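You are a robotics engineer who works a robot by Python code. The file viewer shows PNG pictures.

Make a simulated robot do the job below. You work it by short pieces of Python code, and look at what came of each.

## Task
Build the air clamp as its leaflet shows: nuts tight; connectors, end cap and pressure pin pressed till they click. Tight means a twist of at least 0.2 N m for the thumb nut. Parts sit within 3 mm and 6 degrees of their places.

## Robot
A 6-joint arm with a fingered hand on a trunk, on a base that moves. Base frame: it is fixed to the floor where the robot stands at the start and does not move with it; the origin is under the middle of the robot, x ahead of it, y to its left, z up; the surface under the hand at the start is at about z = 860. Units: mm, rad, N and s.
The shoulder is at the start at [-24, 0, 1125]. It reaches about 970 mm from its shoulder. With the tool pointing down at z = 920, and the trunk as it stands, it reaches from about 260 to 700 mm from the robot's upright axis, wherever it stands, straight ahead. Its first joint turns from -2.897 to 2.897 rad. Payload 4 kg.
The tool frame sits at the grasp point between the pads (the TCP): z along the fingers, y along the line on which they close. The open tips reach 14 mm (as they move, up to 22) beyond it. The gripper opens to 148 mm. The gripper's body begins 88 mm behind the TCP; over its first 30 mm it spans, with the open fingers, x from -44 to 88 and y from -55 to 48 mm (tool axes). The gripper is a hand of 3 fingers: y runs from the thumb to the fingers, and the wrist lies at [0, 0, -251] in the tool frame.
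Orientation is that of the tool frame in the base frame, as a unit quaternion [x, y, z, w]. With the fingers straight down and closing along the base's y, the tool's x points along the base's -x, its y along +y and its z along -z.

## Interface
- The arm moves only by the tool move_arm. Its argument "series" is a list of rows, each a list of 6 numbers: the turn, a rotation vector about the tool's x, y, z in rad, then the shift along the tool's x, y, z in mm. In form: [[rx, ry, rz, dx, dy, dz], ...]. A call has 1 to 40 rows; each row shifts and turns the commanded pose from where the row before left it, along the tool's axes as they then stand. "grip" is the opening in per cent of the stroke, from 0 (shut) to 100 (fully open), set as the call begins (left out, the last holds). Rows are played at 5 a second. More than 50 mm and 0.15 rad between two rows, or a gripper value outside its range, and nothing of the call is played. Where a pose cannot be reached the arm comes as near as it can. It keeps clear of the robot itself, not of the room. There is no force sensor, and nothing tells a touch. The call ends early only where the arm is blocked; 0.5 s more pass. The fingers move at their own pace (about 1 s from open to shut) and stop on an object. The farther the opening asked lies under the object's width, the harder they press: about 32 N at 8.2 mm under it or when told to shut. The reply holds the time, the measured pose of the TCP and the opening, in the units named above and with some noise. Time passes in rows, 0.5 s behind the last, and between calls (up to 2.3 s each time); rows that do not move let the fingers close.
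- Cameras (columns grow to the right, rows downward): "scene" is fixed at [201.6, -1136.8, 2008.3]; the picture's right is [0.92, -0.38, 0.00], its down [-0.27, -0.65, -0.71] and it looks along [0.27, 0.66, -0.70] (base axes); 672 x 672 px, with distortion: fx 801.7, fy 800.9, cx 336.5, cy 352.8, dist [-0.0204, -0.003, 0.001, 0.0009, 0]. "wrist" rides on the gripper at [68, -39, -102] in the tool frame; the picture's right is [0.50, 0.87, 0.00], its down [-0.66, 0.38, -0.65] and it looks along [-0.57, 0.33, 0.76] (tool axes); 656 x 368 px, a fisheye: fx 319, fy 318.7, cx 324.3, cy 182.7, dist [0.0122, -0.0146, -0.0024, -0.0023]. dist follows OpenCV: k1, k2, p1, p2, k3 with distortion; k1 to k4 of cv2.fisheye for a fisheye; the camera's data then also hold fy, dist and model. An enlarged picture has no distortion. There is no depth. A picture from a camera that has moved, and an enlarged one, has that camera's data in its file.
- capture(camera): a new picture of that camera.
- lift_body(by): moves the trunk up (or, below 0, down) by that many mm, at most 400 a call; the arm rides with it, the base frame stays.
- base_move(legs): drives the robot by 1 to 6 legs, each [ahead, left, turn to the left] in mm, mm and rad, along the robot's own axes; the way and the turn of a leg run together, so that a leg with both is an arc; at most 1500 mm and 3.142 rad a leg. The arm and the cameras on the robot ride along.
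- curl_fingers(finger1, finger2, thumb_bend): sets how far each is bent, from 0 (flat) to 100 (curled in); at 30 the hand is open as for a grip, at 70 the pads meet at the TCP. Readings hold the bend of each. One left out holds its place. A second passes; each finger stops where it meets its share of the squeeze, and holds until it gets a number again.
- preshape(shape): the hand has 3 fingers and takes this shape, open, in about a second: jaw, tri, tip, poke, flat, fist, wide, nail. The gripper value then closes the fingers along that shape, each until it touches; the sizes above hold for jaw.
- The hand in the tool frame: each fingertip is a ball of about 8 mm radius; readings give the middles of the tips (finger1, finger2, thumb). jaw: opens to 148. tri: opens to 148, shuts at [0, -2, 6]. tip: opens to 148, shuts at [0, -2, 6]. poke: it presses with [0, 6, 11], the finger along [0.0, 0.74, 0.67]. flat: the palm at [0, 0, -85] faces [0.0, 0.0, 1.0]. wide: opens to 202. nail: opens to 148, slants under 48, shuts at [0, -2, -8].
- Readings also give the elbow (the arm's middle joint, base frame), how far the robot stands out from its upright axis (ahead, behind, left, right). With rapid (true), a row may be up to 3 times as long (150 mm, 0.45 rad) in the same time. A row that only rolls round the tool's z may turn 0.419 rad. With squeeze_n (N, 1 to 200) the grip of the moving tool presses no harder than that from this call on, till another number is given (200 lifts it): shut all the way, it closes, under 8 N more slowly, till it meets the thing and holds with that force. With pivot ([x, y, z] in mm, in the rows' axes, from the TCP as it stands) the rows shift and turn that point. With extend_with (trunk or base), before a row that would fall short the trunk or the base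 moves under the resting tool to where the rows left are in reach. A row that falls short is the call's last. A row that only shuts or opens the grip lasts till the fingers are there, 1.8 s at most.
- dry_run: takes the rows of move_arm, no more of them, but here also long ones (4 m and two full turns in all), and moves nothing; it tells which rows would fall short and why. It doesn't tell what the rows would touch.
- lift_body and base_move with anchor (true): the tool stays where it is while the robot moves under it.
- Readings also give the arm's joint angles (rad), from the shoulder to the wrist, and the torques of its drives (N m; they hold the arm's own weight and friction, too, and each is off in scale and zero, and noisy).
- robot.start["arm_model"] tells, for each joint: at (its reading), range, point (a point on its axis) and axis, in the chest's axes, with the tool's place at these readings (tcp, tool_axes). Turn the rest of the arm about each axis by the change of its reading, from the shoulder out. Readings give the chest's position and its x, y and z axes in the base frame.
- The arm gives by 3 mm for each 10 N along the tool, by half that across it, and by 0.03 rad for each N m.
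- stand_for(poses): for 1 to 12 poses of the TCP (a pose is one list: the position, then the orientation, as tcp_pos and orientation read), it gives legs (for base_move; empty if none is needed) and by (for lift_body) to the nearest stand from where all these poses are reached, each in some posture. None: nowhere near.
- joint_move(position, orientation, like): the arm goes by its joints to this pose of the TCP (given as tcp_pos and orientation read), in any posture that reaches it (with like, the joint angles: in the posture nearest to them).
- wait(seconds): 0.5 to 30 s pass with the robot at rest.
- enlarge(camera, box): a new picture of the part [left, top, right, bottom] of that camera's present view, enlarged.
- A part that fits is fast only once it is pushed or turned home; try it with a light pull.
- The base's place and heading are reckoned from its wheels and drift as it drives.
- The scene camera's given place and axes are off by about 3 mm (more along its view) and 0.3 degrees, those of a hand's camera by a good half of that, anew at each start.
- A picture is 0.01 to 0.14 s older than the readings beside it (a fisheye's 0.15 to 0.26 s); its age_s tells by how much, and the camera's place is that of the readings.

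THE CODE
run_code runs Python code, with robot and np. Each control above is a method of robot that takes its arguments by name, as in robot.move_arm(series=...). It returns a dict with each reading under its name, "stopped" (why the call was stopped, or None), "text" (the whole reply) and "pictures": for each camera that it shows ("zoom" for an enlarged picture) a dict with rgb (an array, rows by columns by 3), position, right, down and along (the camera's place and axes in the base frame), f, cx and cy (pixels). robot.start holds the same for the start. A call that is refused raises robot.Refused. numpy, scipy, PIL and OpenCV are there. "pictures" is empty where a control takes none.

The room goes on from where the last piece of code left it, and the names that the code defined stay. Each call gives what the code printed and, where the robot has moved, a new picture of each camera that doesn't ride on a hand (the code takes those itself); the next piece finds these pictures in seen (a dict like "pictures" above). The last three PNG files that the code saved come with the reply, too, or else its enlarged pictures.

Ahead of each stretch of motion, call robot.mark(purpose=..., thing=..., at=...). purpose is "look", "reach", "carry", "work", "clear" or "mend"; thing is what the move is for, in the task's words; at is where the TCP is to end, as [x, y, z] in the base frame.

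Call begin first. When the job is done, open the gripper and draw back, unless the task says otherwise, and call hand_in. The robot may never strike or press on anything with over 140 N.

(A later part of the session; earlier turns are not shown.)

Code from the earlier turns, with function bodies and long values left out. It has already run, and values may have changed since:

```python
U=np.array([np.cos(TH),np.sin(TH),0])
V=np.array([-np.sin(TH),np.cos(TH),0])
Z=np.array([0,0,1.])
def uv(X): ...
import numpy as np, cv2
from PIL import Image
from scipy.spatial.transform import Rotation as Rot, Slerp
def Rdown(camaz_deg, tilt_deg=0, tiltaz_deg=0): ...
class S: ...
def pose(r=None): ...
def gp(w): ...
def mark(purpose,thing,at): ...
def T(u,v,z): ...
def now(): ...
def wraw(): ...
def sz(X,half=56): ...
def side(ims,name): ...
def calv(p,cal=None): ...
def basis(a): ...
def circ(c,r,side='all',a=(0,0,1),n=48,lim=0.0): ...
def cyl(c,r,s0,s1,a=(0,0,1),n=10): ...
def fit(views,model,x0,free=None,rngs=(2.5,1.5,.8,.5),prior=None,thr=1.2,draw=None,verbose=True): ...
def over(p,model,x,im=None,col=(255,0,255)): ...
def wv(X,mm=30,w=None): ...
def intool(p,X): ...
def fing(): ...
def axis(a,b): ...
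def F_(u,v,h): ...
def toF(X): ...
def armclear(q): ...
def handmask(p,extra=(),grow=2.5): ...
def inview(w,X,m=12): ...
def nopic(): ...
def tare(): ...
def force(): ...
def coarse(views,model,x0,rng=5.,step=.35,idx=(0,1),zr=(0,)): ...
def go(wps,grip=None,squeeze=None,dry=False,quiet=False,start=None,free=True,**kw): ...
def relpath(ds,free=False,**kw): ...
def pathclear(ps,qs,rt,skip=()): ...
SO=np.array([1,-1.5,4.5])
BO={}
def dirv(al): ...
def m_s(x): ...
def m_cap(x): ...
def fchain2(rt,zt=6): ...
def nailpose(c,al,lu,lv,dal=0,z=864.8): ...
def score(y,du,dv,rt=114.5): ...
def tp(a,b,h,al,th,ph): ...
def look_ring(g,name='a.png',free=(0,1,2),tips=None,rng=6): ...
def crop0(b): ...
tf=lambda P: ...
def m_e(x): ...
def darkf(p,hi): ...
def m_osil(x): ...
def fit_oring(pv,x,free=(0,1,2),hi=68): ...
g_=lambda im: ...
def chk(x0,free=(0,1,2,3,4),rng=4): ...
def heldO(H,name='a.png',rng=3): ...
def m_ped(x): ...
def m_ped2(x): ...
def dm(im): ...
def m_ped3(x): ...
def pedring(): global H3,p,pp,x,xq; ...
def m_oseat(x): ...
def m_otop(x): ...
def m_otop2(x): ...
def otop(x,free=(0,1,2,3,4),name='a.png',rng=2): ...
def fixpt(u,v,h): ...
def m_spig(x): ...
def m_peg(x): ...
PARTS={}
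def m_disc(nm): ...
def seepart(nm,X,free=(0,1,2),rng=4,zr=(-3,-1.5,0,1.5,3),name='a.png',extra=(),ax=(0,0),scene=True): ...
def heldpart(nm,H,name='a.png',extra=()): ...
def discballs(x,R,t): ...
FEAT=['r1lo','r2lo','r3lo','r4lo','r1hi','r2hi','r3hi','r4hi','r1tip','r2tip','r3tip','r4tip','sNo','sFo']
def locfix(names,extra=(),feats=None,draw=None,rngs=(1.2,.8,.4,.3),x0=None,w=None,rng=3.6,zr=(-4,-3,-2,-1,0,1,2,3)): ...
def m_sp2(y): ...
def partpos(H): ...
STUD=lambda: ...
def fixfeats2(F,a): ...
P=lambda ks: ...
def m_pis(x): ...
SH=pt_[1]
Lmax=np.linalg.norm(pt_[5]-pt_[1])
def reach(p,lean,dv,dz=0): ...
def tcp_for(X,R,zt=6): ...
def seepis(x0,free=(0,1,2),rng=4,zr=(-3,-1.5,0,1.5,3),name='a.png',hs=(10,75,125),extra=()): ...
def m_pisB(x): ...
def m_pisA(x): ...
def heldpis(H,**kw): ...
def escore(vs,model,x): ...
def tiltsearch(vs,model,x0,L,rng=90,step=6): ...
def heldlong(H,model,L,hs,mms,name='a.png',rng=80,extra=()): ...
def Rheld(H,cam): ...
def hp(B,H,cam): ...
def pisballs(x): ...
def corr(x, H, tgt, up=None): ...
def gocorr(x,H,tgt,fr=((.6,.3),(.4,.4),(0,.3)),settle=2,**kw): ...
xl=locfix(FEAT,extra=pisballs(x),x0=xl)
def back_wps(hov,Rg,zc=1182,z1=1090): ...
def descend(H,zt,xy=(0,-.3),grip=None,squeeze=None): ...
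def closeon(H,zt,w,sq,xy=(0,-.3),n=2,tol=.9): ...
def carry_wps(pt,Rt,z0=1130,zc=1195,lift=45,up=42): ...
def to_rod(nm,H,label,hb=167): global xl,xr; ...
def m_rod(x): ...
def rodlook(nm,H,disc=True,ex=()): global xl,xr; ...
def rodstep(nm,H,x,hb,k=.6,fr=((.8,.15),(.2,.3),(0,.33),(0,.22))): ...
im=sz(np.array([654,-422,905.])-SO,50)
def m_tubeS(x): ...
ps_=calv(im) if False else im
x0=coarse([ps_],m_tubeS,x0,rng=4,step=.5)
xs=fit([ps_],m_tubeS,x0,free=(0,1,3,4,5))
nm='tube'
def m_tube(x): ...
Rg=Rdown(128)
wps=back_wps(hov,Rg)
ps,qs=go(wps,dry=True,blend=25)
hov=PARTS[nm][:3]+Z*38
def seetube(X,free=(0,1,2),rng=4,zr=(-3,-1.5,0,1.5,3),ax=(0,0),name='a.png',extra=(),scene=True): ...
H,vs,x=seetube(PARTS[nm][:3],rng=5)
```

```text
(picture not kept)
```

```python
XY=(-1.2,.2)
mark('reach','grey tube',x[:3]+Z*.5)
descend(H,1.0,xy=XY,grip=gp(72)); H,vs,x=seetube(x[:3]);force();fing()
```

```text
fit [650.44, -428.19, 945.27, 0.0, 0.0] sd [0.01, 0.01, 0.02] n 409 / 554 inl 405 med 0.032
in tool [-2.86 -1.17  1.83] [0.001, -0.003, -1.0] t 294.7
force on hand [ 0.3  0.4 -0.3] moment [-0.07  0.05  0.01]
tips [[38.1, 22.8, 5.4], [-38.0, 21.7, 6.0], [-0.4, -44.2, 5.9]] centre [ 0.4 -0.1  5.8] r 44.1 w 72.0 [51.0, 51.0, 51.0]
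at 295 s; pictures: scene, a.png, n.png
```

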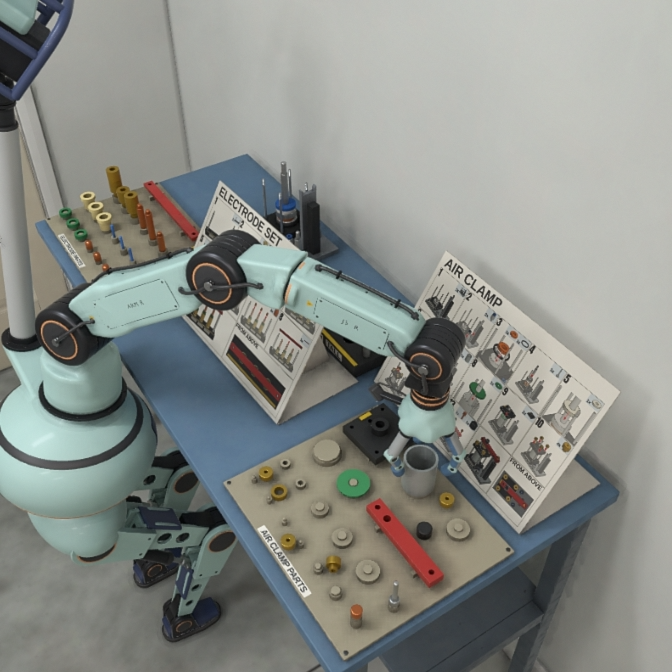

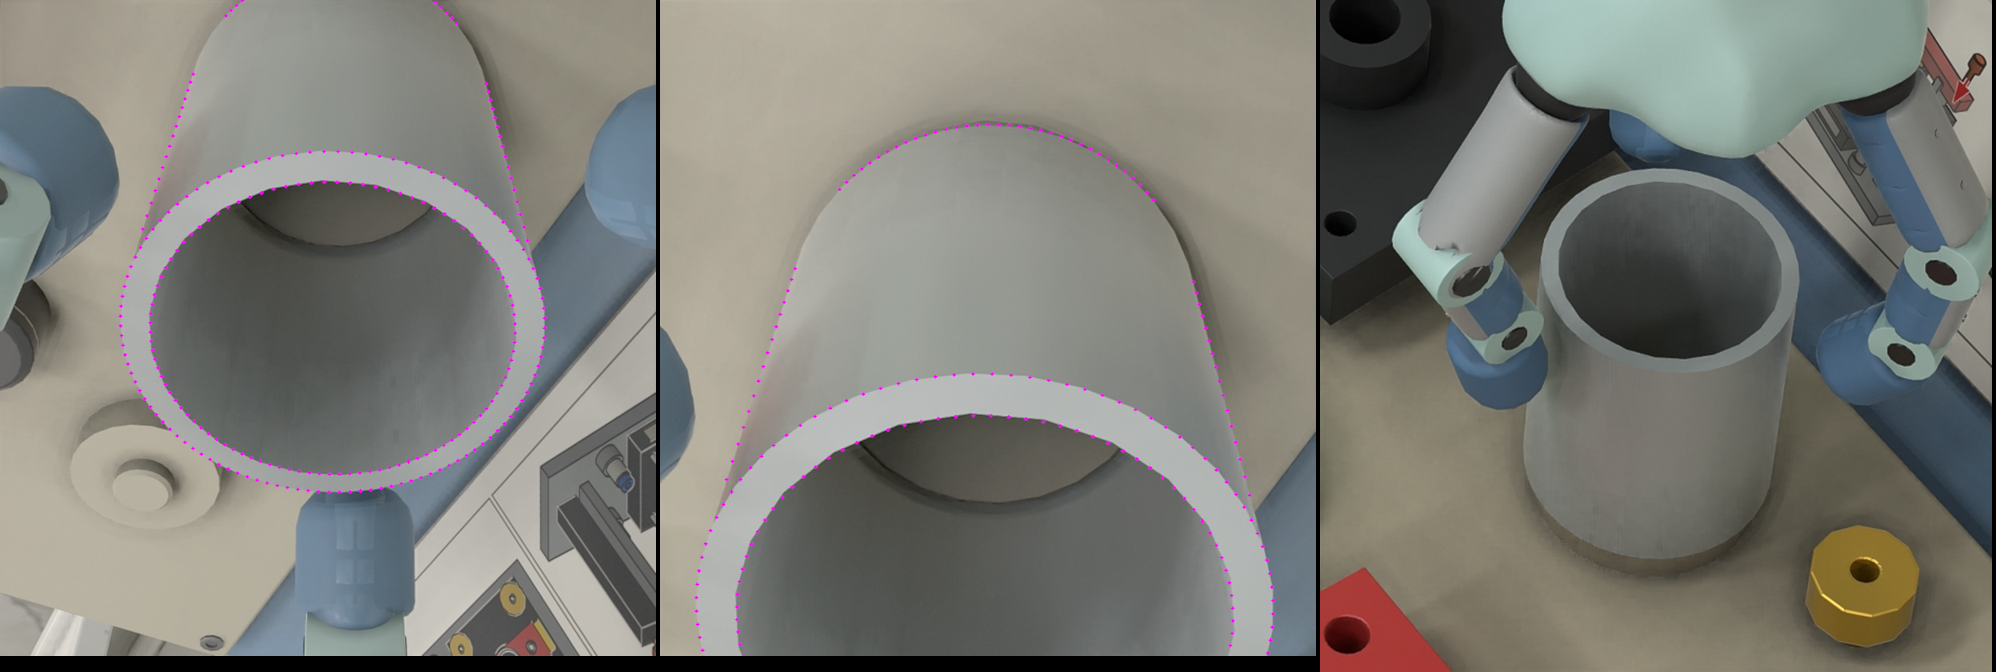

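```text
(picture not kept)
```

```python
closeon(H,0.0,58-7,9,xy=XY); H,vs,x=seetube(x[:3],free=range(5),rng=2);force()
```

```text
tips [[29.5, 16.9, 4.8], [-30.1, 17.5, 5.4], [-0.5, -34.7, 5.2]] centre [-0.5 -0.2  5.1] r 34.5 w 55.2 [56.0, 56.0, 55.0]
fit [650.92, -428.04, 945.42, 1.56, 2.36] sd [0.01, 0.01, 0.02, 0.26, 0.26] n 337 / 554 inl 337 med 0.040
in tool [-2.17  0.83 -0.22] [0.004, -0.001, -1.0] t 295.8
force on hand [-0.5  0.6  0. ] moment [-0.1  -0.04 -0.03]
at 296 s; pictures: scene, a.png, n.png
```

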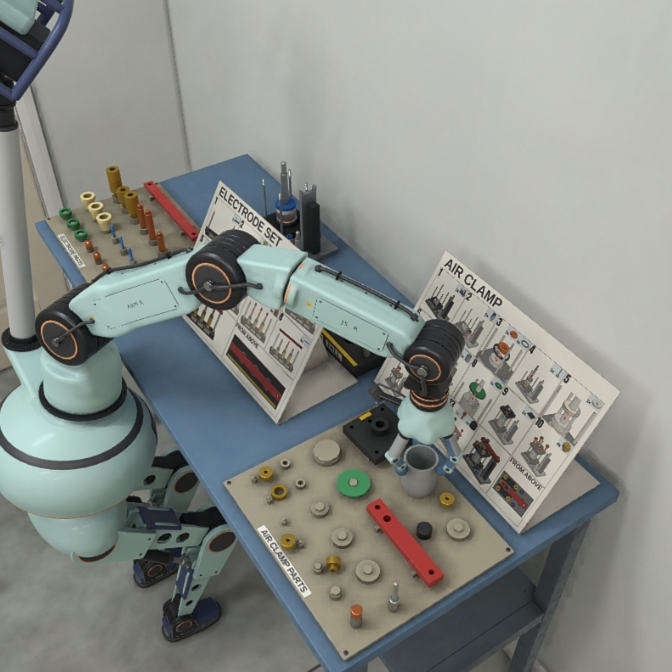

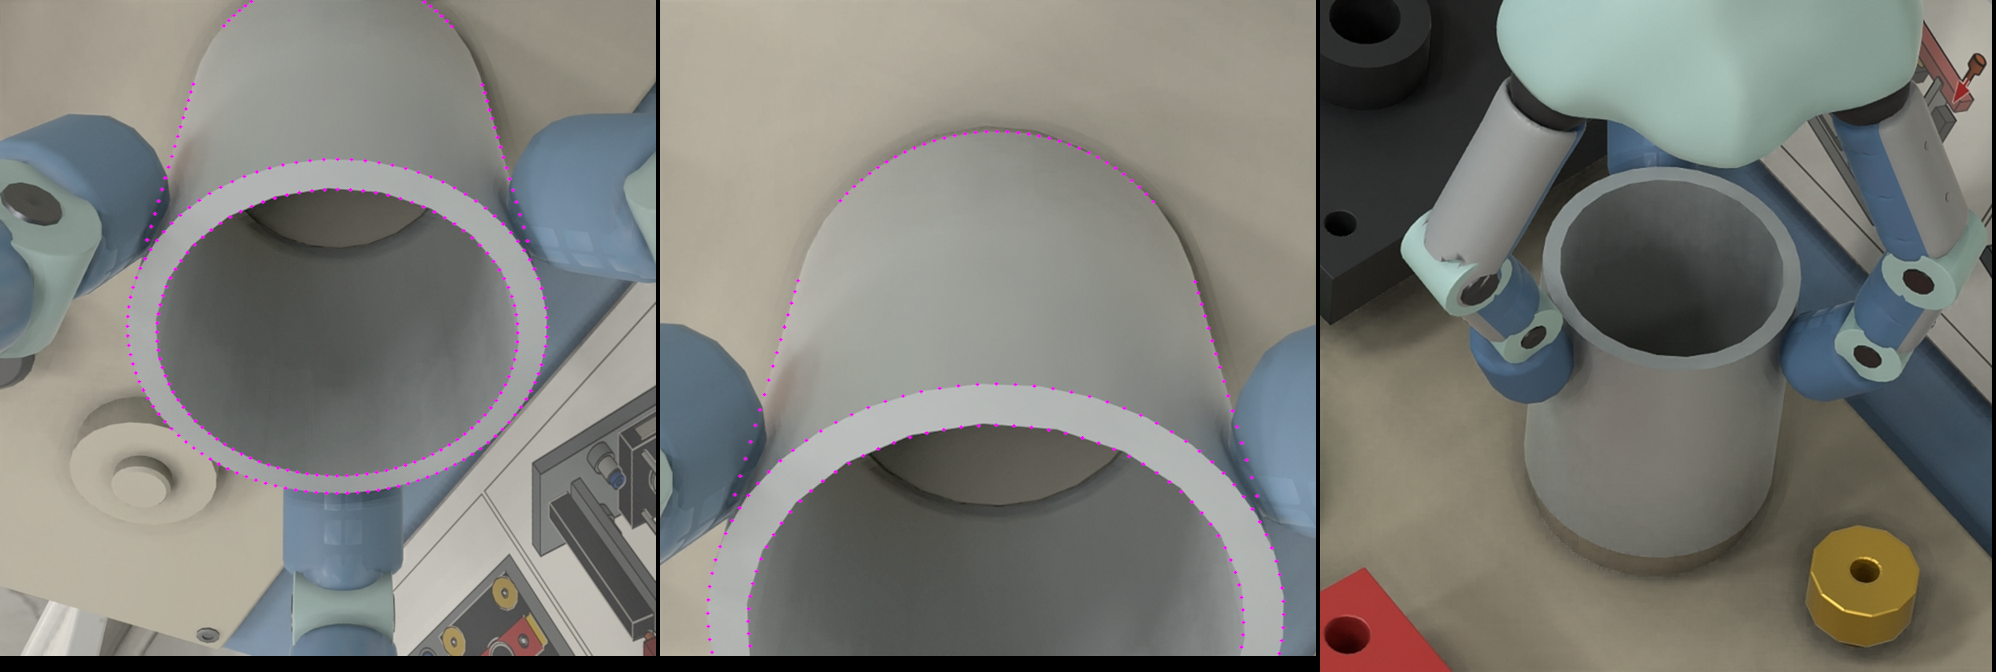

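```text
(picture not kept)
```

```python
L=70.2
p_,R_=S.cmd
Rf_=Rheld(H,132.2)
def leanR(R,p,deg):
    d=SH-p;d[2]=0;d/=np.linalg.norm(d);return Rot.from_rotvec(np.cross(Z,d)*np.radians(deg)).as_matrix()@R
def botpose(B,R,H,L): return (np.asarray(B,float)-R@(H[0]-H[1]*L),R)
Rl6=leanR(Rf_,F_(0,0,0),6)
wps=[(p_+Z*45,R_),(T(565,-490,1075),R_),(T(630,-385,1148),leanR(Rf_,T(630,-385,0),4)),(T(660,-240,1155),Rf_),(T(668,30,1155),Rf_),botpose(F_(-22,-45,192),Rl6,H,L),botpose(F_(0,0,178),Rl6,H,L),botpose(F_(0,0,125),Rf_,H,L),botpose(F_(0,0,59),Rf_,H,L)]
ps,qs=go(wps,dry=True,step=42,acc=13,blend=25);pathclear(ps,qs,35)
def tubeclear(ps,H,L,R,keys=None):
    out=[]
    for i in range(len(ps)-1):
        for t in (0,.33,.67):
            p=ps[i][0]*(1-t)+ps[i+1][0]*t;Rr=ps[i][1];top=p+Rr@H[0];a=Rr@H[1];bot=top-a*L
            P=BO['panel'][:,:3];d=P-bot;s=np.clip(d@a,0,L);rr=np.linalg.norm(d-np.outer(d@a,a),axis=1);dz=np.maximum(np.maximum(-(d@a),d@a-L),0)
            out.append((np.hypot(np.maximum(rr-R,0),dz).min(),i,toF(bot).round(1)))
    return out
o=tubeclear(ps,H,L,29);print(min(o,key=lambda e:e[0]),min(armclear(q) for q in qs))
for e in o[-36::2]: print(e[1],e[2])
print([round(Lmax-np.linalg.norm(p-R[:,2]*251-SH)) for p,R in ps])
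```

```text
ik err 0.0 margins [1.84, 1.27, 0.75, 2.7, 0.38, 2.0] end [-0.43, 0.54, 0.0, 1.0, -0.07, 1.43, 0.39] rows 28
every row is in reach
min clear (14.8, 'r2', 'f1') at row 28 of 28 | leaflet 41.3 at 11
(np.float64(46.133414705370726), 10, array([-123.7, -522.2,  189.4])) 41.3
16 [-105.7 -304.4  191.5]
16 [-104.2 -277.   191.5]
17 [-102.7 -250.1  191.5]
18 [-101.1 -222.8  191.5]
18 [ -94.1 -196.8  191.5]
19 [ -84.2 -171.4  191.5]
20 [ -71.3 -145.9  191.6]
20 [ -60.  -120.9  191.6]
21 [-47.2 -95.8 191.7]
22 [-34.3 -70.3 191.9]
22 [-22.9 -45.8 189.2]
23 [-11.3 -23.7 182.7]
24 [ -1.5  -4.2 171.9]
24 [  2.8  -0.1 147.2]
25 [  0.2   0.1 122.3]
26 [ 0.   0.  96.9]
26 [ 0.  0. 80.]
27 [ 0.   0.  67.5]
[41, 38, 32, 31, 33, 35, 39, 41, 42, 49, 58, 65, 72, 85, 95, 103, 109, 111, 111, 105, 93, 80, 65, 49, 37, 30, 40, 50, 55]
at 296 s; pictures: scene
```

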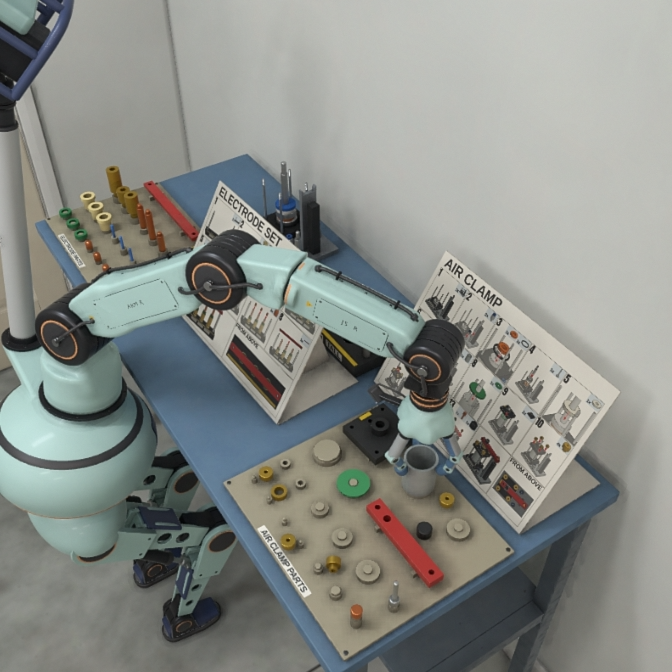

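```python
wps[5]=botpose(F_(-20,-42,196),Rl6,H,L);wps[6]=botpose(F_(0,0,184),Rl6,H,L)
mark('carry','grey tube',wps[-1][0])
go(wps,step=38,acc=11,blend=20);now();fing();tare()
def heldtube(H,name=None,extra=()):
    p0_,R0_=pose();a_=R0_@H[1];return seetube(p0_+R0_@H[0],free=range(5),rng=2.5,zr=(-3,-2,-1,0,1,2,3),ax=(a_[0]/a_[2]*1000,a_[1]/a_[2]*1000),name=name,extra=extra)
H,vs,x=heldtube(H,'a.png')
w=wraw();Image.fromarray(g_(w['rgb'])).resize((1312,736)).save('b.png')
```

```text
at [ 702.3  376.6 1024.2] err [-2.9 -0.   1.7] rot err [2.0, -1.0, -0.0] cmd err [-0.3 -0.   0.2] w 54.8 t 302.5
tips [[27.9, 15.6, 5.6], [-30.5, 15.7, 4.9], [-0.5, -34.7, 5.2]] centre [-1.3 -1.1  5.2] r 33.6 w 54.8 [57.0, 56.0, 55.0]
fit [703.53, 374.28, 1024.87, -0.67, -1.41] sd [0.01, 0.01, 0.02, 0.25, 0.29] n 320 / 554 inl 316 med 0.038
in tool [-2.48  0.52 -0.58] [0.004, -0.001, -1.0] t 303.0
at 303 s; pictures: scene, a.png, n.png, b.png
```

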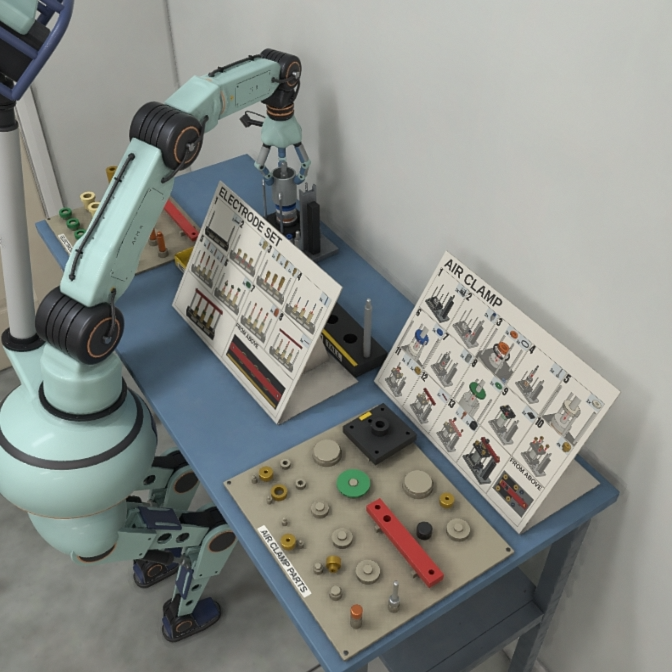

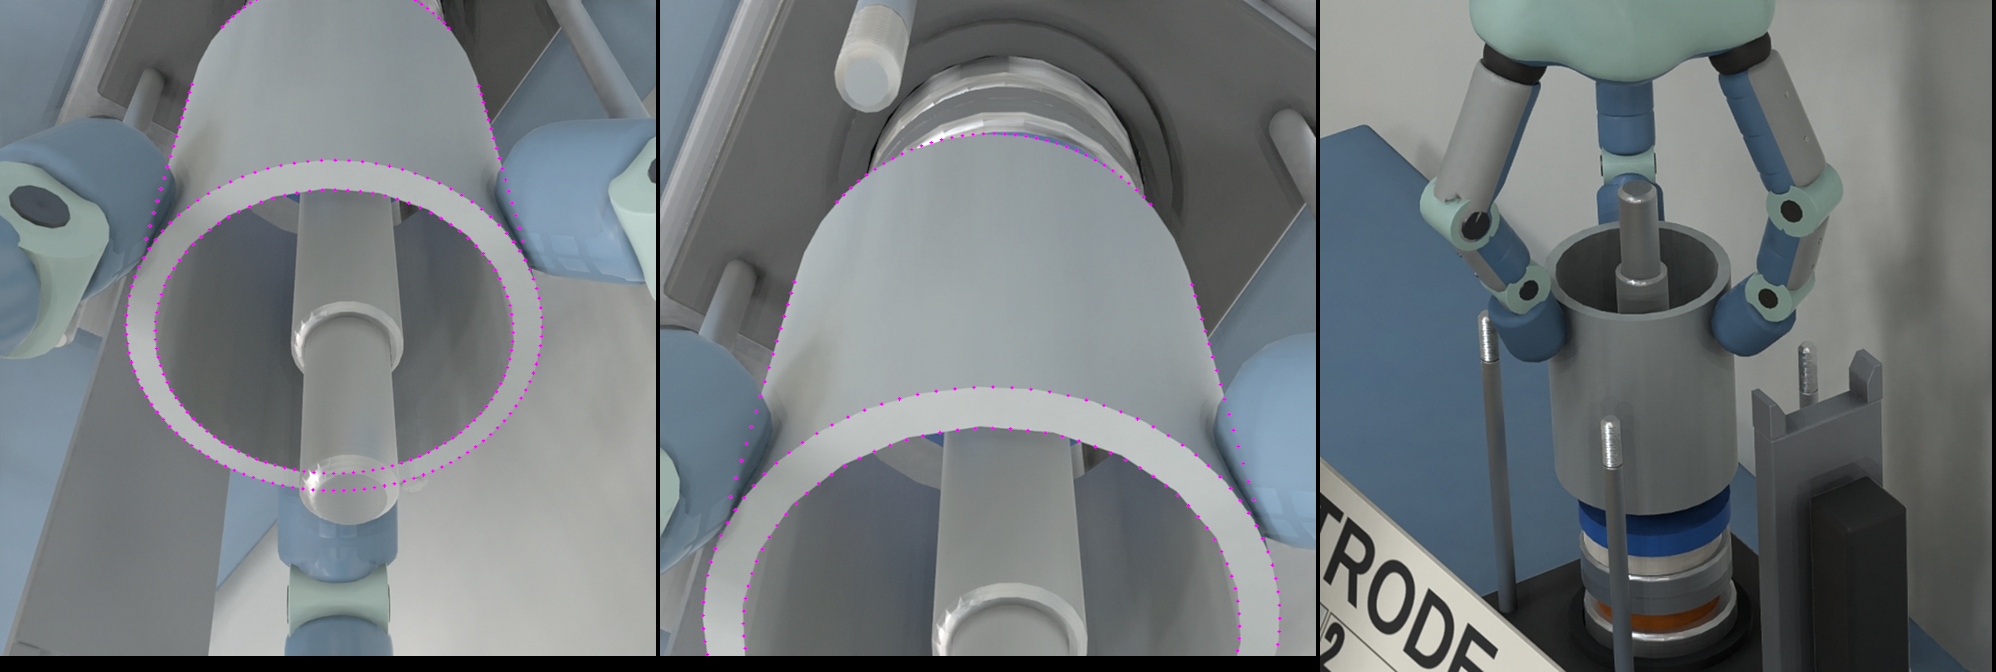

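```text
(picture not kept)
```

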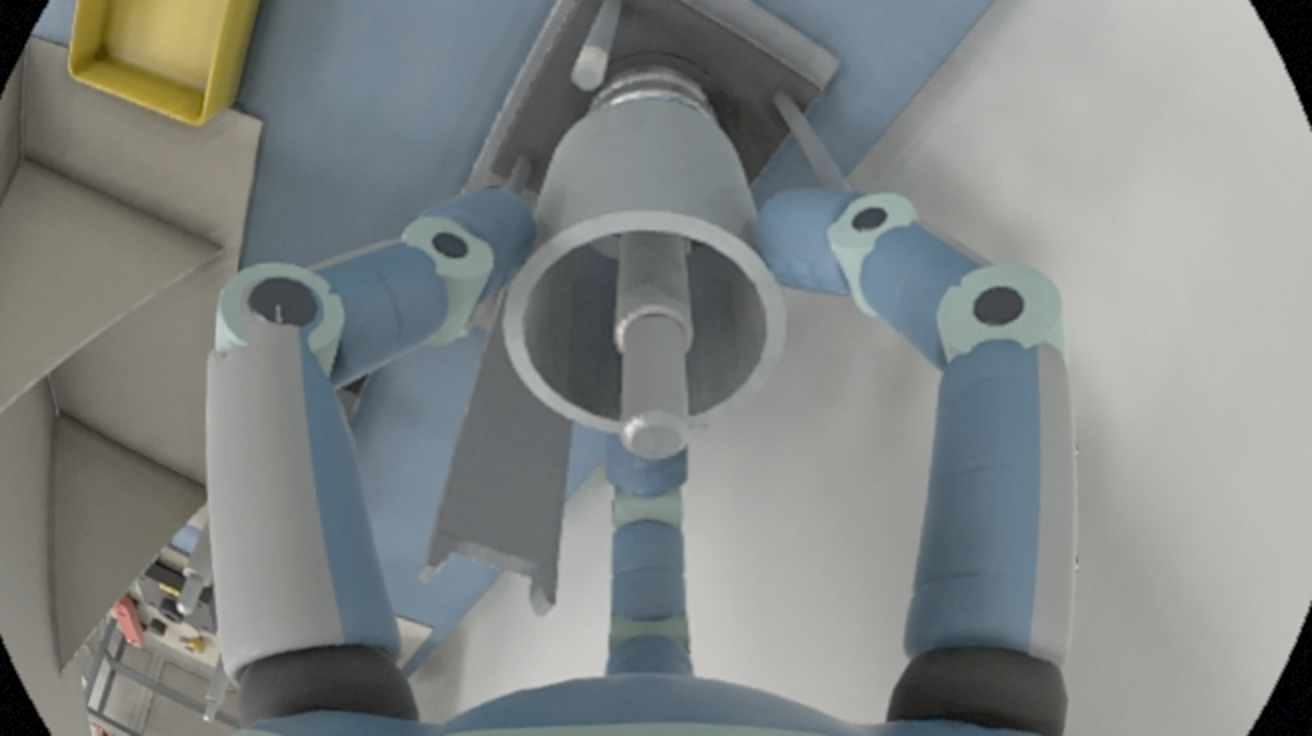

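```python
def tubeballs(x):
    a=axis(x[3],x[4]);e1,e2=basis(a)[:2] if False else (np.cross(a,[0,1,0])/np.linalg.norm(np.cross(a,[0,1,0])),None)
    e2=np.cross(a,e1)
    return [(x[:3]-a*h+26.5*(np.cos(t)*e1+np.sin(t)*e2),4.5) for h in np.arange(2,69,4.4) for t in np.arange(0,6.28,.17)]
def tubelook(H,hb0=47.6):
    global xl,xb_s,xt_s
    H,vs,x=heldtube(H);eb=tubeballs(x)
    xl=locfix(FEAT,extra=eb+[(F_(0,0,h),9) for h in range(30,158,5)],draw='b.png')
    a=axis(x[3],x[4]);bot=x[:3]-a*L;h=bot[2]-xl[2]
    print('tube bottom h %.1f'%h,'off fixture axis',(bot-fixpt(0,0,h))[:2].round(2),'tilt',x[3:5].round(1),'fix tilt',xl[4:6].round(1))
    return H,x
H,x=tubelook(H)
ps_=sz(fixpt(0,0,50)-SO,30)
def m_blueS(x):
    c=x[:3];return [circ(c,24.2,'near',n=70,lim=.1),circ(c-Z*8,24.2,'near',n=70,lim=.1),cyl(c,24.2,-7,-1,n=6)]
def m_tubeB(x):
    c=x[:3];return [circ(c,28.96,'near',n=70,lim=.1),cyl(c,28.96,2,30,n=16)]
def m_spS(x):
    c=x[:3];return [circ(c+Z*2,24.45,'near',n=70,lim=.1),cyl(c,24.45,3,7,n=4)]
xb_s=fit([ps_],m_blueS,coarse([ps_],m_blueS,np.r_[fixpt(0,0,47.6)-SO],rng=5,step=.3),free=(0,1))
xt_s=fit([ps_],m_tubeB,coarse([ps_],m_tubeB,np.r_[x[:3]-axis(x[3],x[4])*L-SO],rng=5,step=.3),free=(0,1))
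print('scene: tube-blue',(xt_s-xb_s).round(2))
side([over(ps_,m_blueS,xb_s),over(ps_,m_tubeB,xt_s)],'a.png');nopic()
```

```text
fit [703.55, 374.24, 1024.79, -0.47, -1.62] sd [0.01, 0.01, 0.02, 0.28, 0.3] n 318 / 554 inl 311 med 0.039
in tool [-2.52  0.52 -0.5 ] [0.004, -0.001, -1.0] t 303.0
fit [705.94, 374.55, 894.84, 12.2, -0.22, 0.37] sd [0.01, 0.01, 0.05, 0.01, 0.08, 0.16] n 112 / 366 inl 112 med 0.014
[('r2lo', 24), ('r3lo', 12), ('r1hi', 20), ('r2hi', 13), ('r1tip', 33), ('sNo', 4)]
tube bottom h 59.7 off fixture axis [-2.38 -0.21] tilt [-0.5 -1.6] fix tilt [-0.2  0.4]
fit [698.3, 372.12, 937.94] sd [0.01, 0.01] n 75 / 82 inl 70 med 0.029
fit [696.21, 371.22, 950.09] sd [0.03, 0.05] n 58 / 67 inl 42 med 0.064
scene: tube-blue [-2.09 -0.9  12.15]
at 303 s; pictures: b.png, a.png, n.png
```

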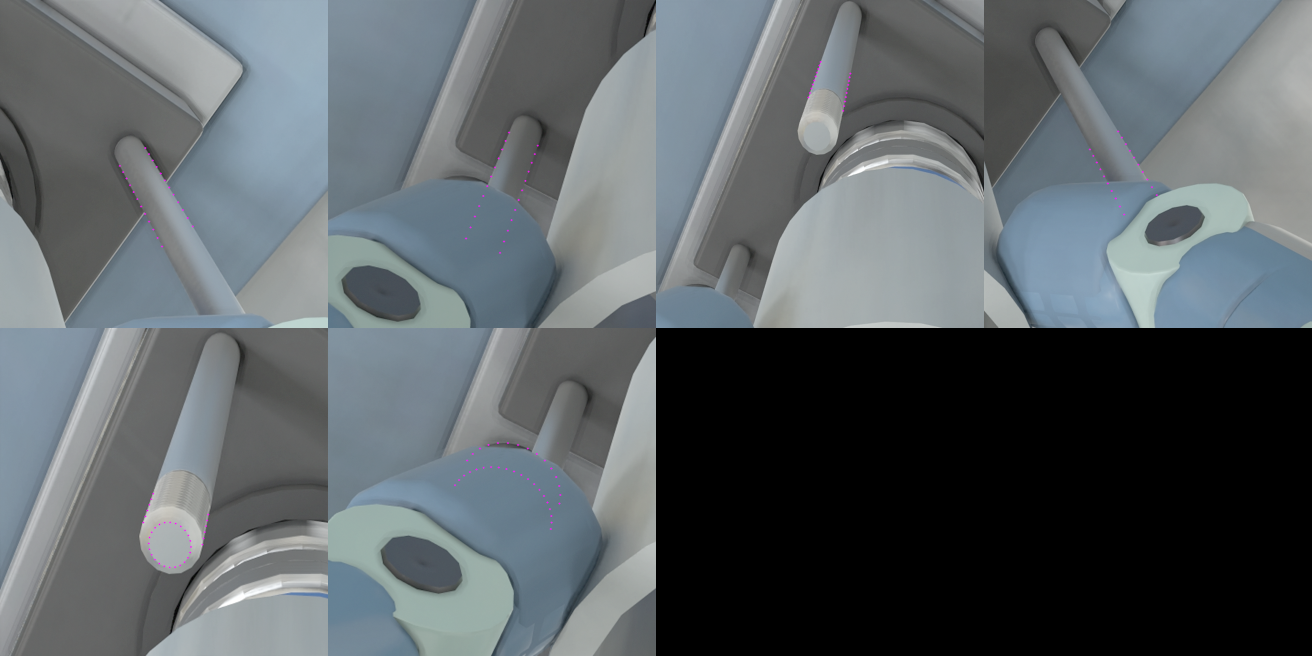

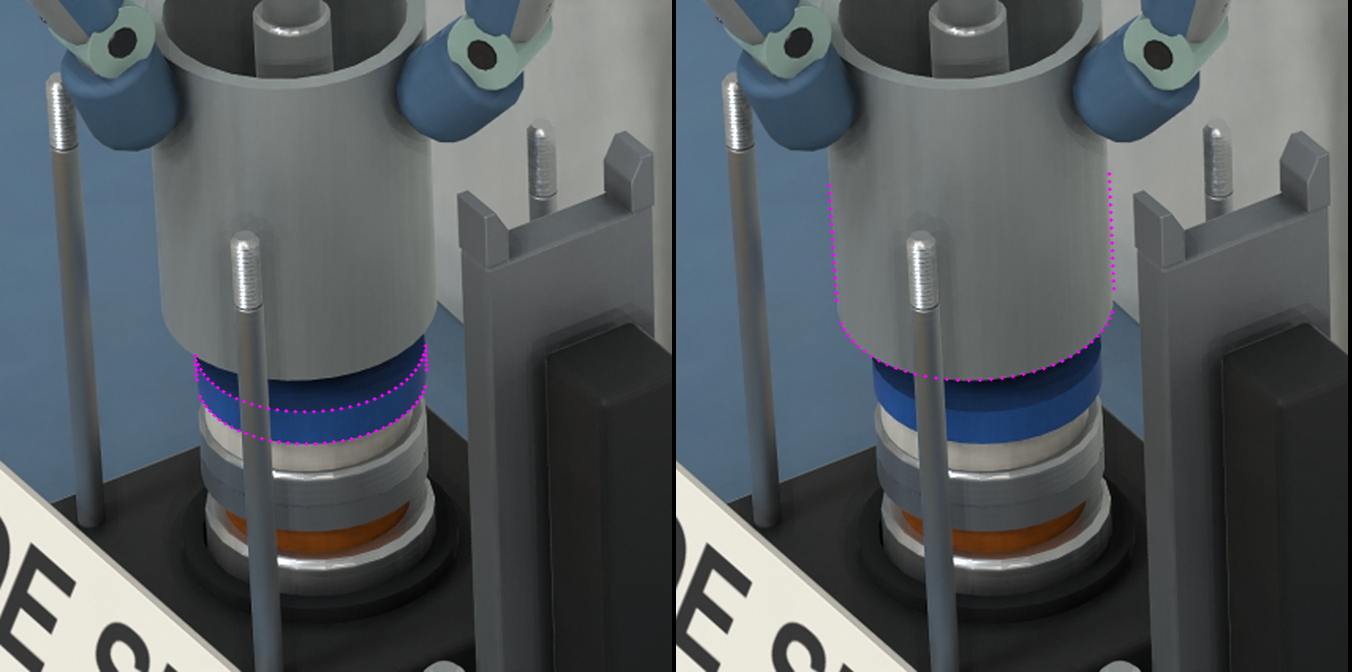

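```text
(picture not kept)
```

```python
err=pose()[0]-S.cmd[0];d=np.array([2.1,.7,-7.5])+.45*err;print(err,d)
mark('carry','grey tube',S.cmd[0]+d)
relpath([d*[.6,.6,.3],d*[.4,.4,.4],d*[0,0,.3],Z*0,Z*0])
def scenetube(x,name='a.png'):
    ps_=sz(fixpt(0,0,40)-SO,30);a=axis(x[3],x[4]);bot=x[:3]-a*L
    xt=fit([ps_],m_tubeB,coarse([ps_],m_tubeB,np.r_[bot-SO+SOF],rng=3,step=.3),free=(0,1),verbose=False)
    d=xt-xb_s;print('scene: tube-blue lateral %.2f along %.2f dz %.1f'%(d[:2]@[.949,-.316],d[:2]@[.316,.949],d[2]))
    side([over(ps_,m_tubeB,xt),g_(wv(bot,mm=36)['rgb'])],name);nopic()
SOF=np.array([-6.3,-4.5,0])
H,x=tubelook(H);scenetube(x);force();print(pose()[0]-S.cmd[0])
```

```text
[-2.46 -0.04  1.62] [ 0.99  0.68 -6.77]
at [705.7, 377.9, 1015.2] w 54.8 t 304.1
fit [706.74, 375.56, 1015.7, 0.63, -1.96] sd [0.01, 0.01, 0.02, 0.25, 0.29] n 313 / 554 inl 310 med 0.037
in tool [-2.51  0.52 -0.52] [0.004, -0.001, -1.0] t 304.1
fit [706.98, 374.96, 892.22, 12.24, -0.62, 0.43] sd [0.01, 0.01, 0.02, 0.01, 0.11, 0.12] n 110 / 366 inl 108 med 0.015
[('r2lo', 24), ('r3lo', 9), ('r1hi', 20), ('r2hi', 10), ('r1tip', 33), ('r4tip', 8)]
tube bottom h 53.3 off fixture axis [-0.3  0.7] tilt [ 0.6 -2. ] fix tilt [-0.6  0.4]
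scene: tube-blue lateral -0.13 along 4.21 dz 3.1
force on hand [-0.8 -0.2 -0.5] moment [-0.   -0.13  0.02]
[-0.25  0.58 -0.71]
at 304 s; pictures: scene, b.png, a.png, n.png
```

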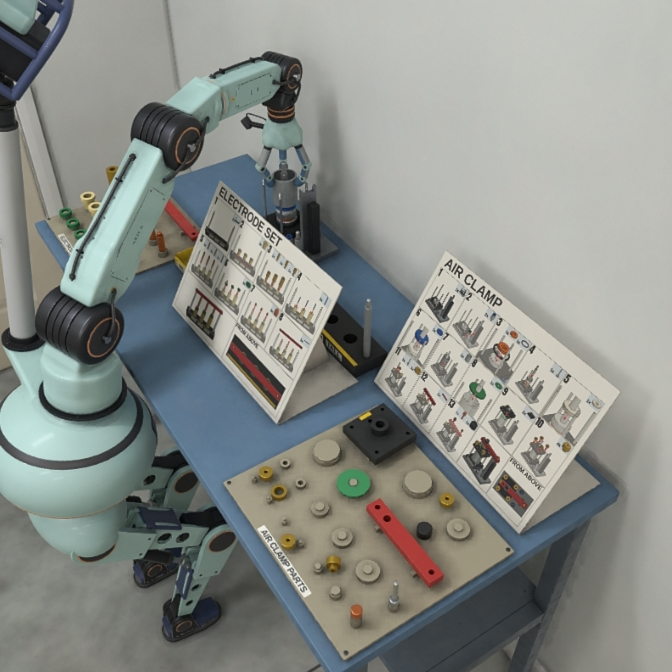

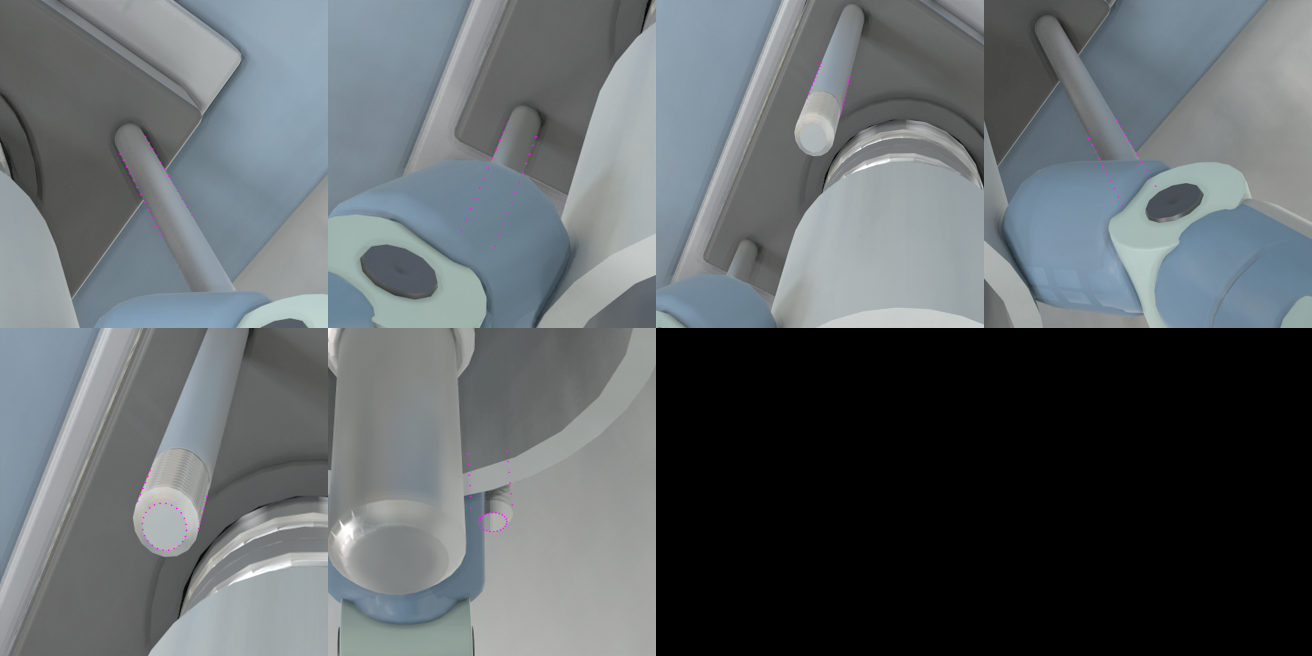

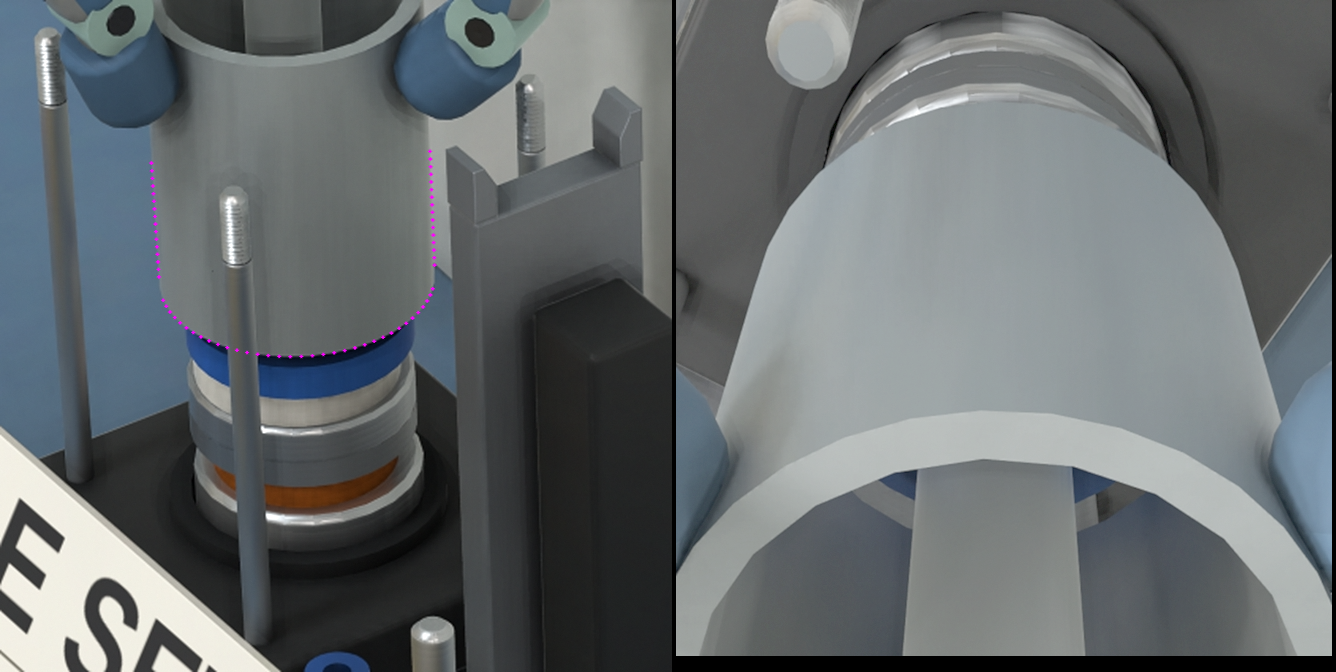

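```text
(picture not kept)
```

```python
tare()
mark('carry','grey tube',S.cmd[0]-Z*11)
relpath([-Z*2,-Z*2.5,-Z*2.5,-Z*2.5,-Z*1.5,Z*0,Z*0]);force()
H,x=tubelook(H);scenetube(x);print(pose()[0]-S.cmd[0])
```

```text
at [704.7, 378.5, 1005.1] w 54.7 t 305.5
force on hand [1.1 0.3 0.2] moment [-0.03  0.15  0.02]
fit [705.72, 376.62, 1005.67, -3.43, 2.7] sd [0.01, 0.01, 0.02, 0.24, 0.25] n 325 / 554 inl 323 med 0.036
in tool [-2.05  0.59 -0.58] [0.008, -0.002, -1.0] t 305.5
fit [706.46, 374.71, 893.39, 12.31, -0.97, -1.51] sd [0.01, 0.01, 0.01, 0.0, 0.08, 0.14] n 125 / 366 inl 125 med 0.012
[('r2lo', 24), ('r3lo', 2), ('r1hi', 20), ('r2hi', 1), ('r1tip', 35), ('r3tip', 29), ('r4tip', 8)]
tube bottom h 42.1 off fixture axis [-0.44  1.68] tilt [-3.4  2.7] fix tilt [-1.  -1.5]
scene: tube-blue lateral -0.59 along 3.63 dz -7.0
[-1.25  1.18  0.19]
at 306 s; pictures: scene, b.png, a.png, n.png
```

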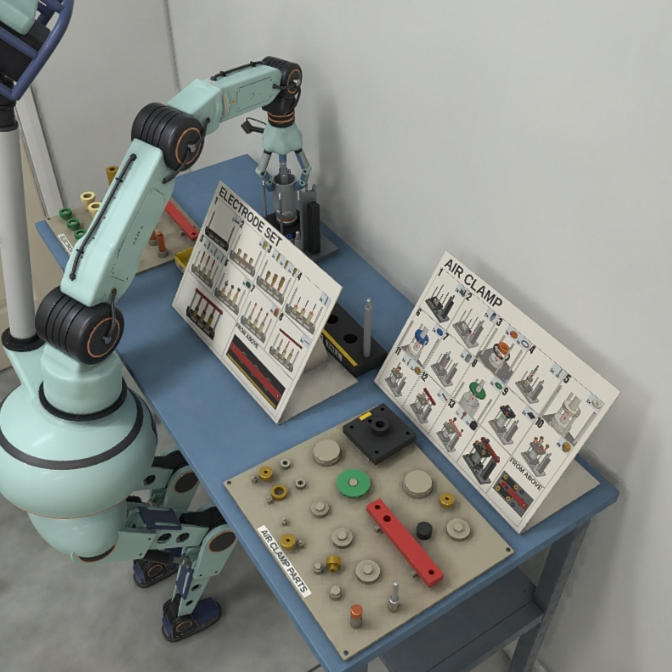

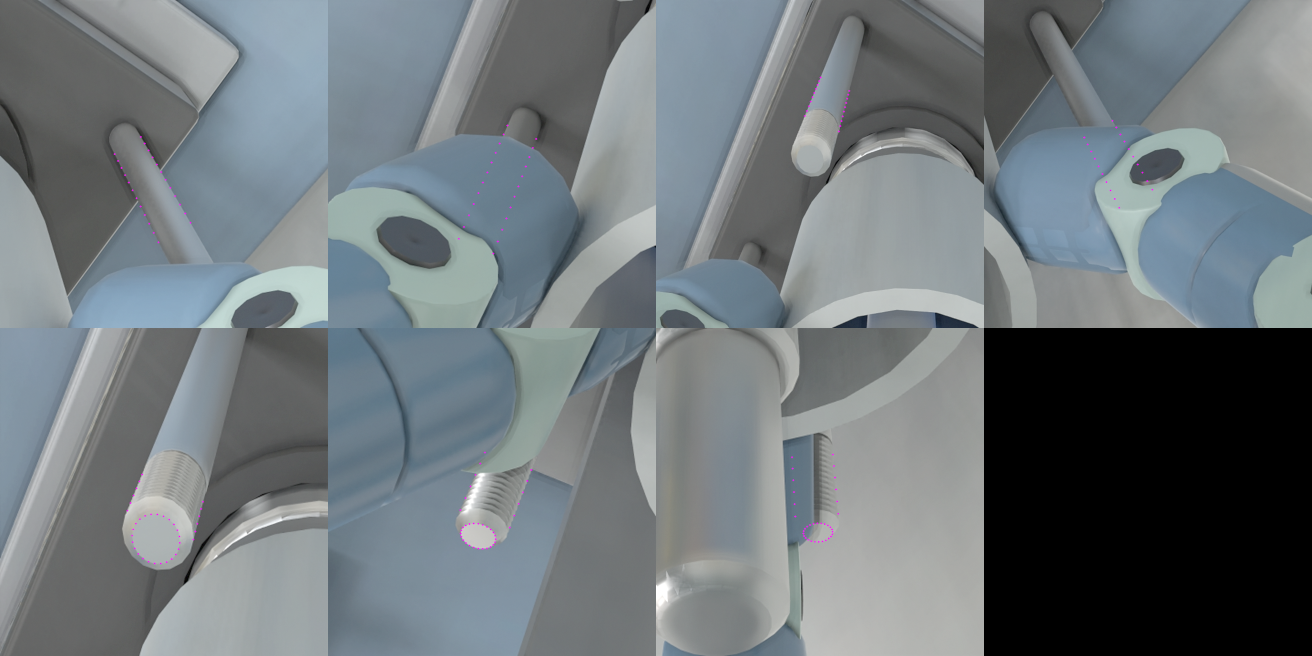

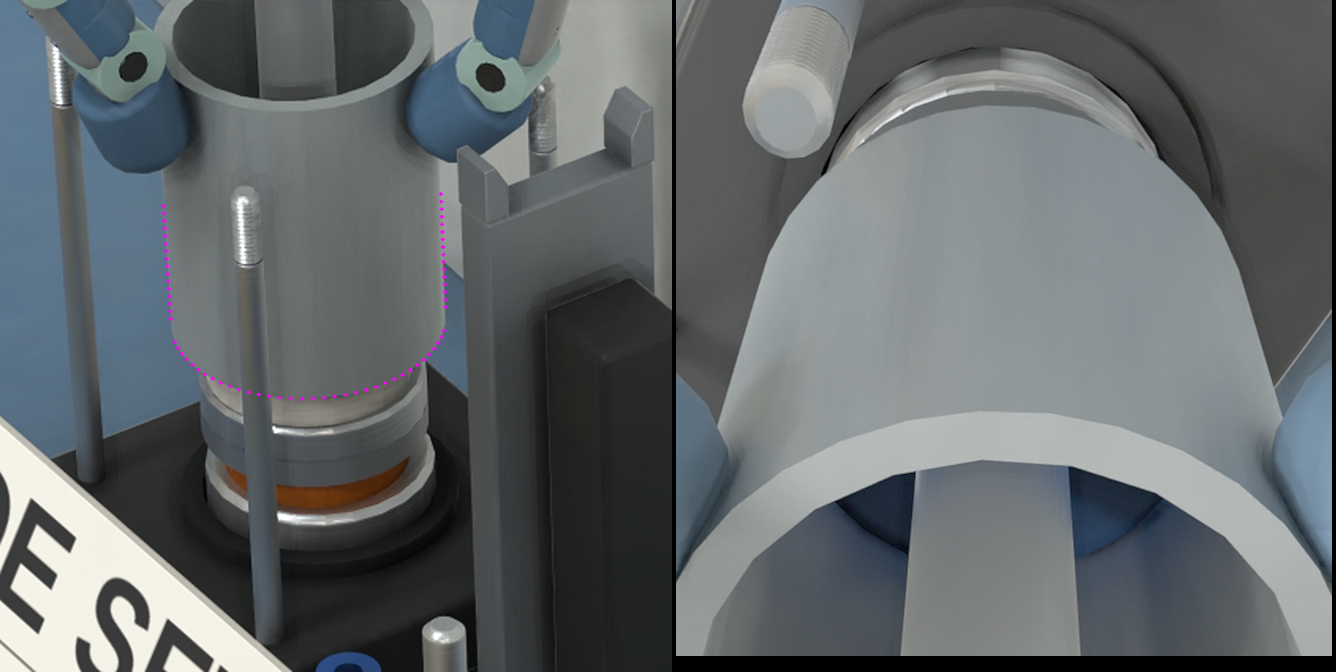

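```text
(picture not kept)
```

```python
mark('carry','grey tube',S.cmd[0]+np.array([.7,-1.6,-36]))
relpath([np.array([.4,-.9,-3]),np.array([.3,-.7,-4]),-Z*5,-Z*6,-Z*6,-Z*4,-Z*3,-Z*3,-Z*2,Z*0,Z*0]);force();fing()
H,x=tubelook(H)
side([sz(fixpt(0,0,25)-SO,30),g_(wv(fixpt(0,0,20),mm=40)['rgb'])],'a.png');nopic();print(pose()[0]-S.cmd[0])
```

```text
at [706.3, 377.8, 967.9] w 54.8 t 307.8
force on hand [ 0.9  0.7 -0.3] moment [-0.07  0.2  -0.03]
tips [[29.0, 15.8, 4.7], [-29.7, 16.5, 5.1], [-0.5, -34.7, 5.2]] centre [-0.6 -0.8  5. ] r 33.9 w 54.8 [57.0, 56.0, 55.0]
fit [707.4, 375.79, 968.5, -1.18, -4.09] sd [0.01, 0.01, 0.02, 0.23, 0.21] n 316 / 554 inl 312 med 0.034
in tool [-2.2   0.64 -0.62] [0.004, -0.002, -1.0] t 307.8
fit [707.23, 376.03, 892.63, 12.22, 1.13, -1.3] sd [0.01, 0.01, 0.02, 0.01, 0.12, 0.12] n 121 / 390 inl 120 med 0.017
[('r1lo', 24), ('r2lo', 14), ('r1hi', 17), ('r3hi', 14), ('r4hi', 10), ('r1tip', 21), ('r3tip', 5), ('r4tip', 10)]
tube bottom h 5.7 off fixture axis [0.26 0.05] tilt [-1.2 -4.1] fix tilt [ 1.1 -1.3]
[-0.35  2.08 -1.01]
at 308 s; pictures: scene, b.png, a.png, n.png
```

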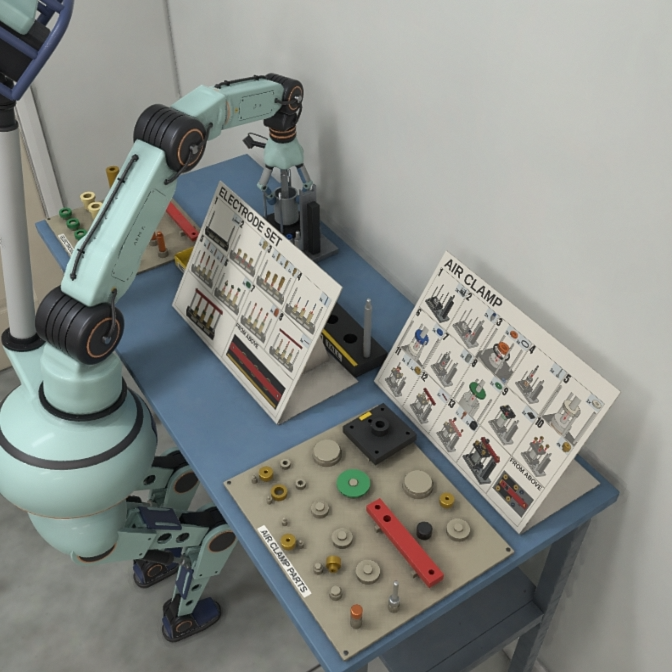

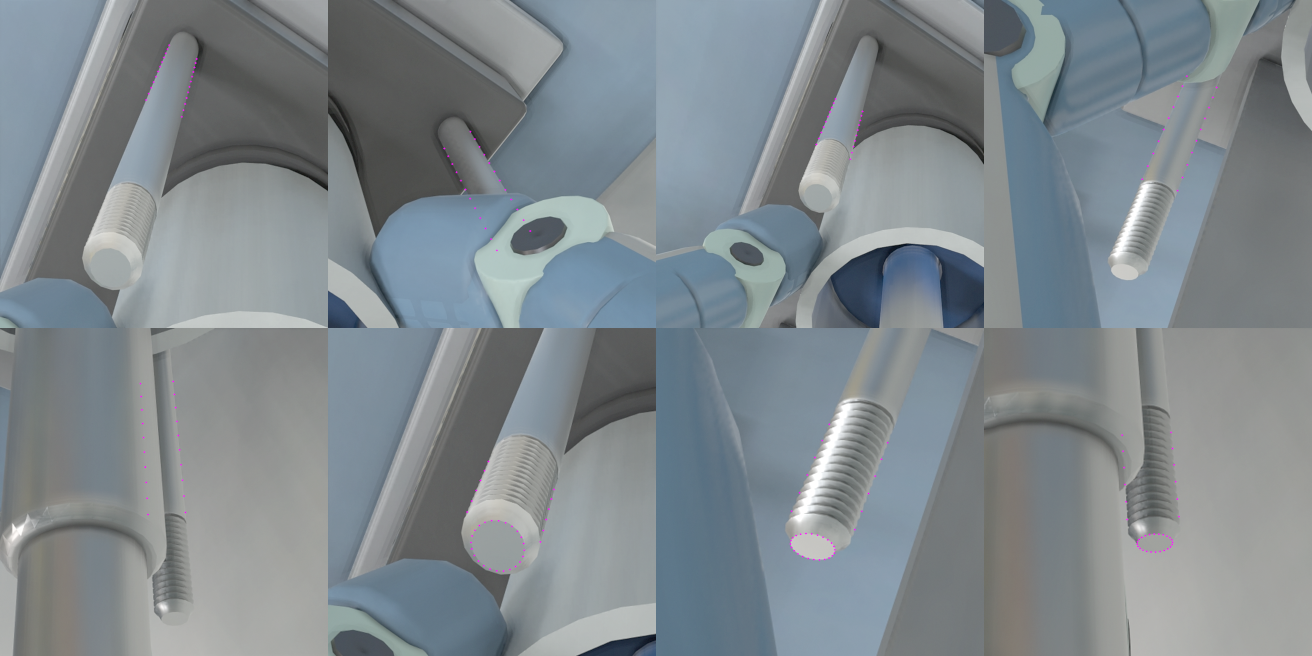

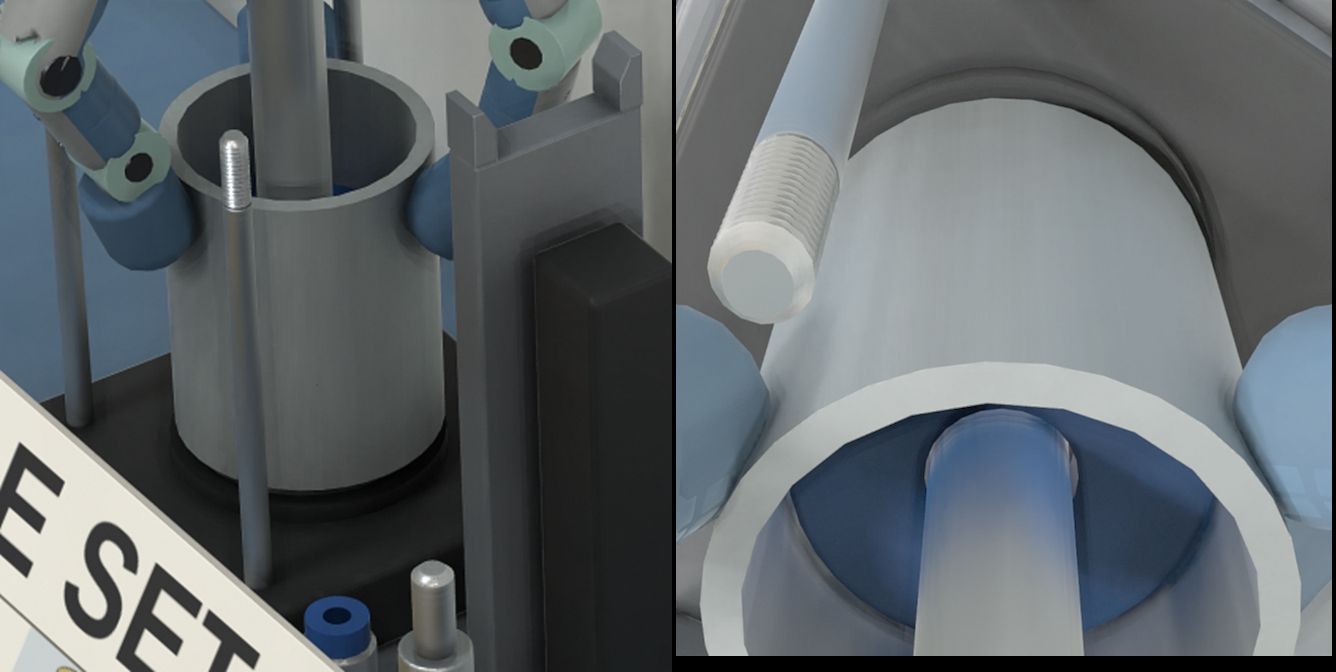

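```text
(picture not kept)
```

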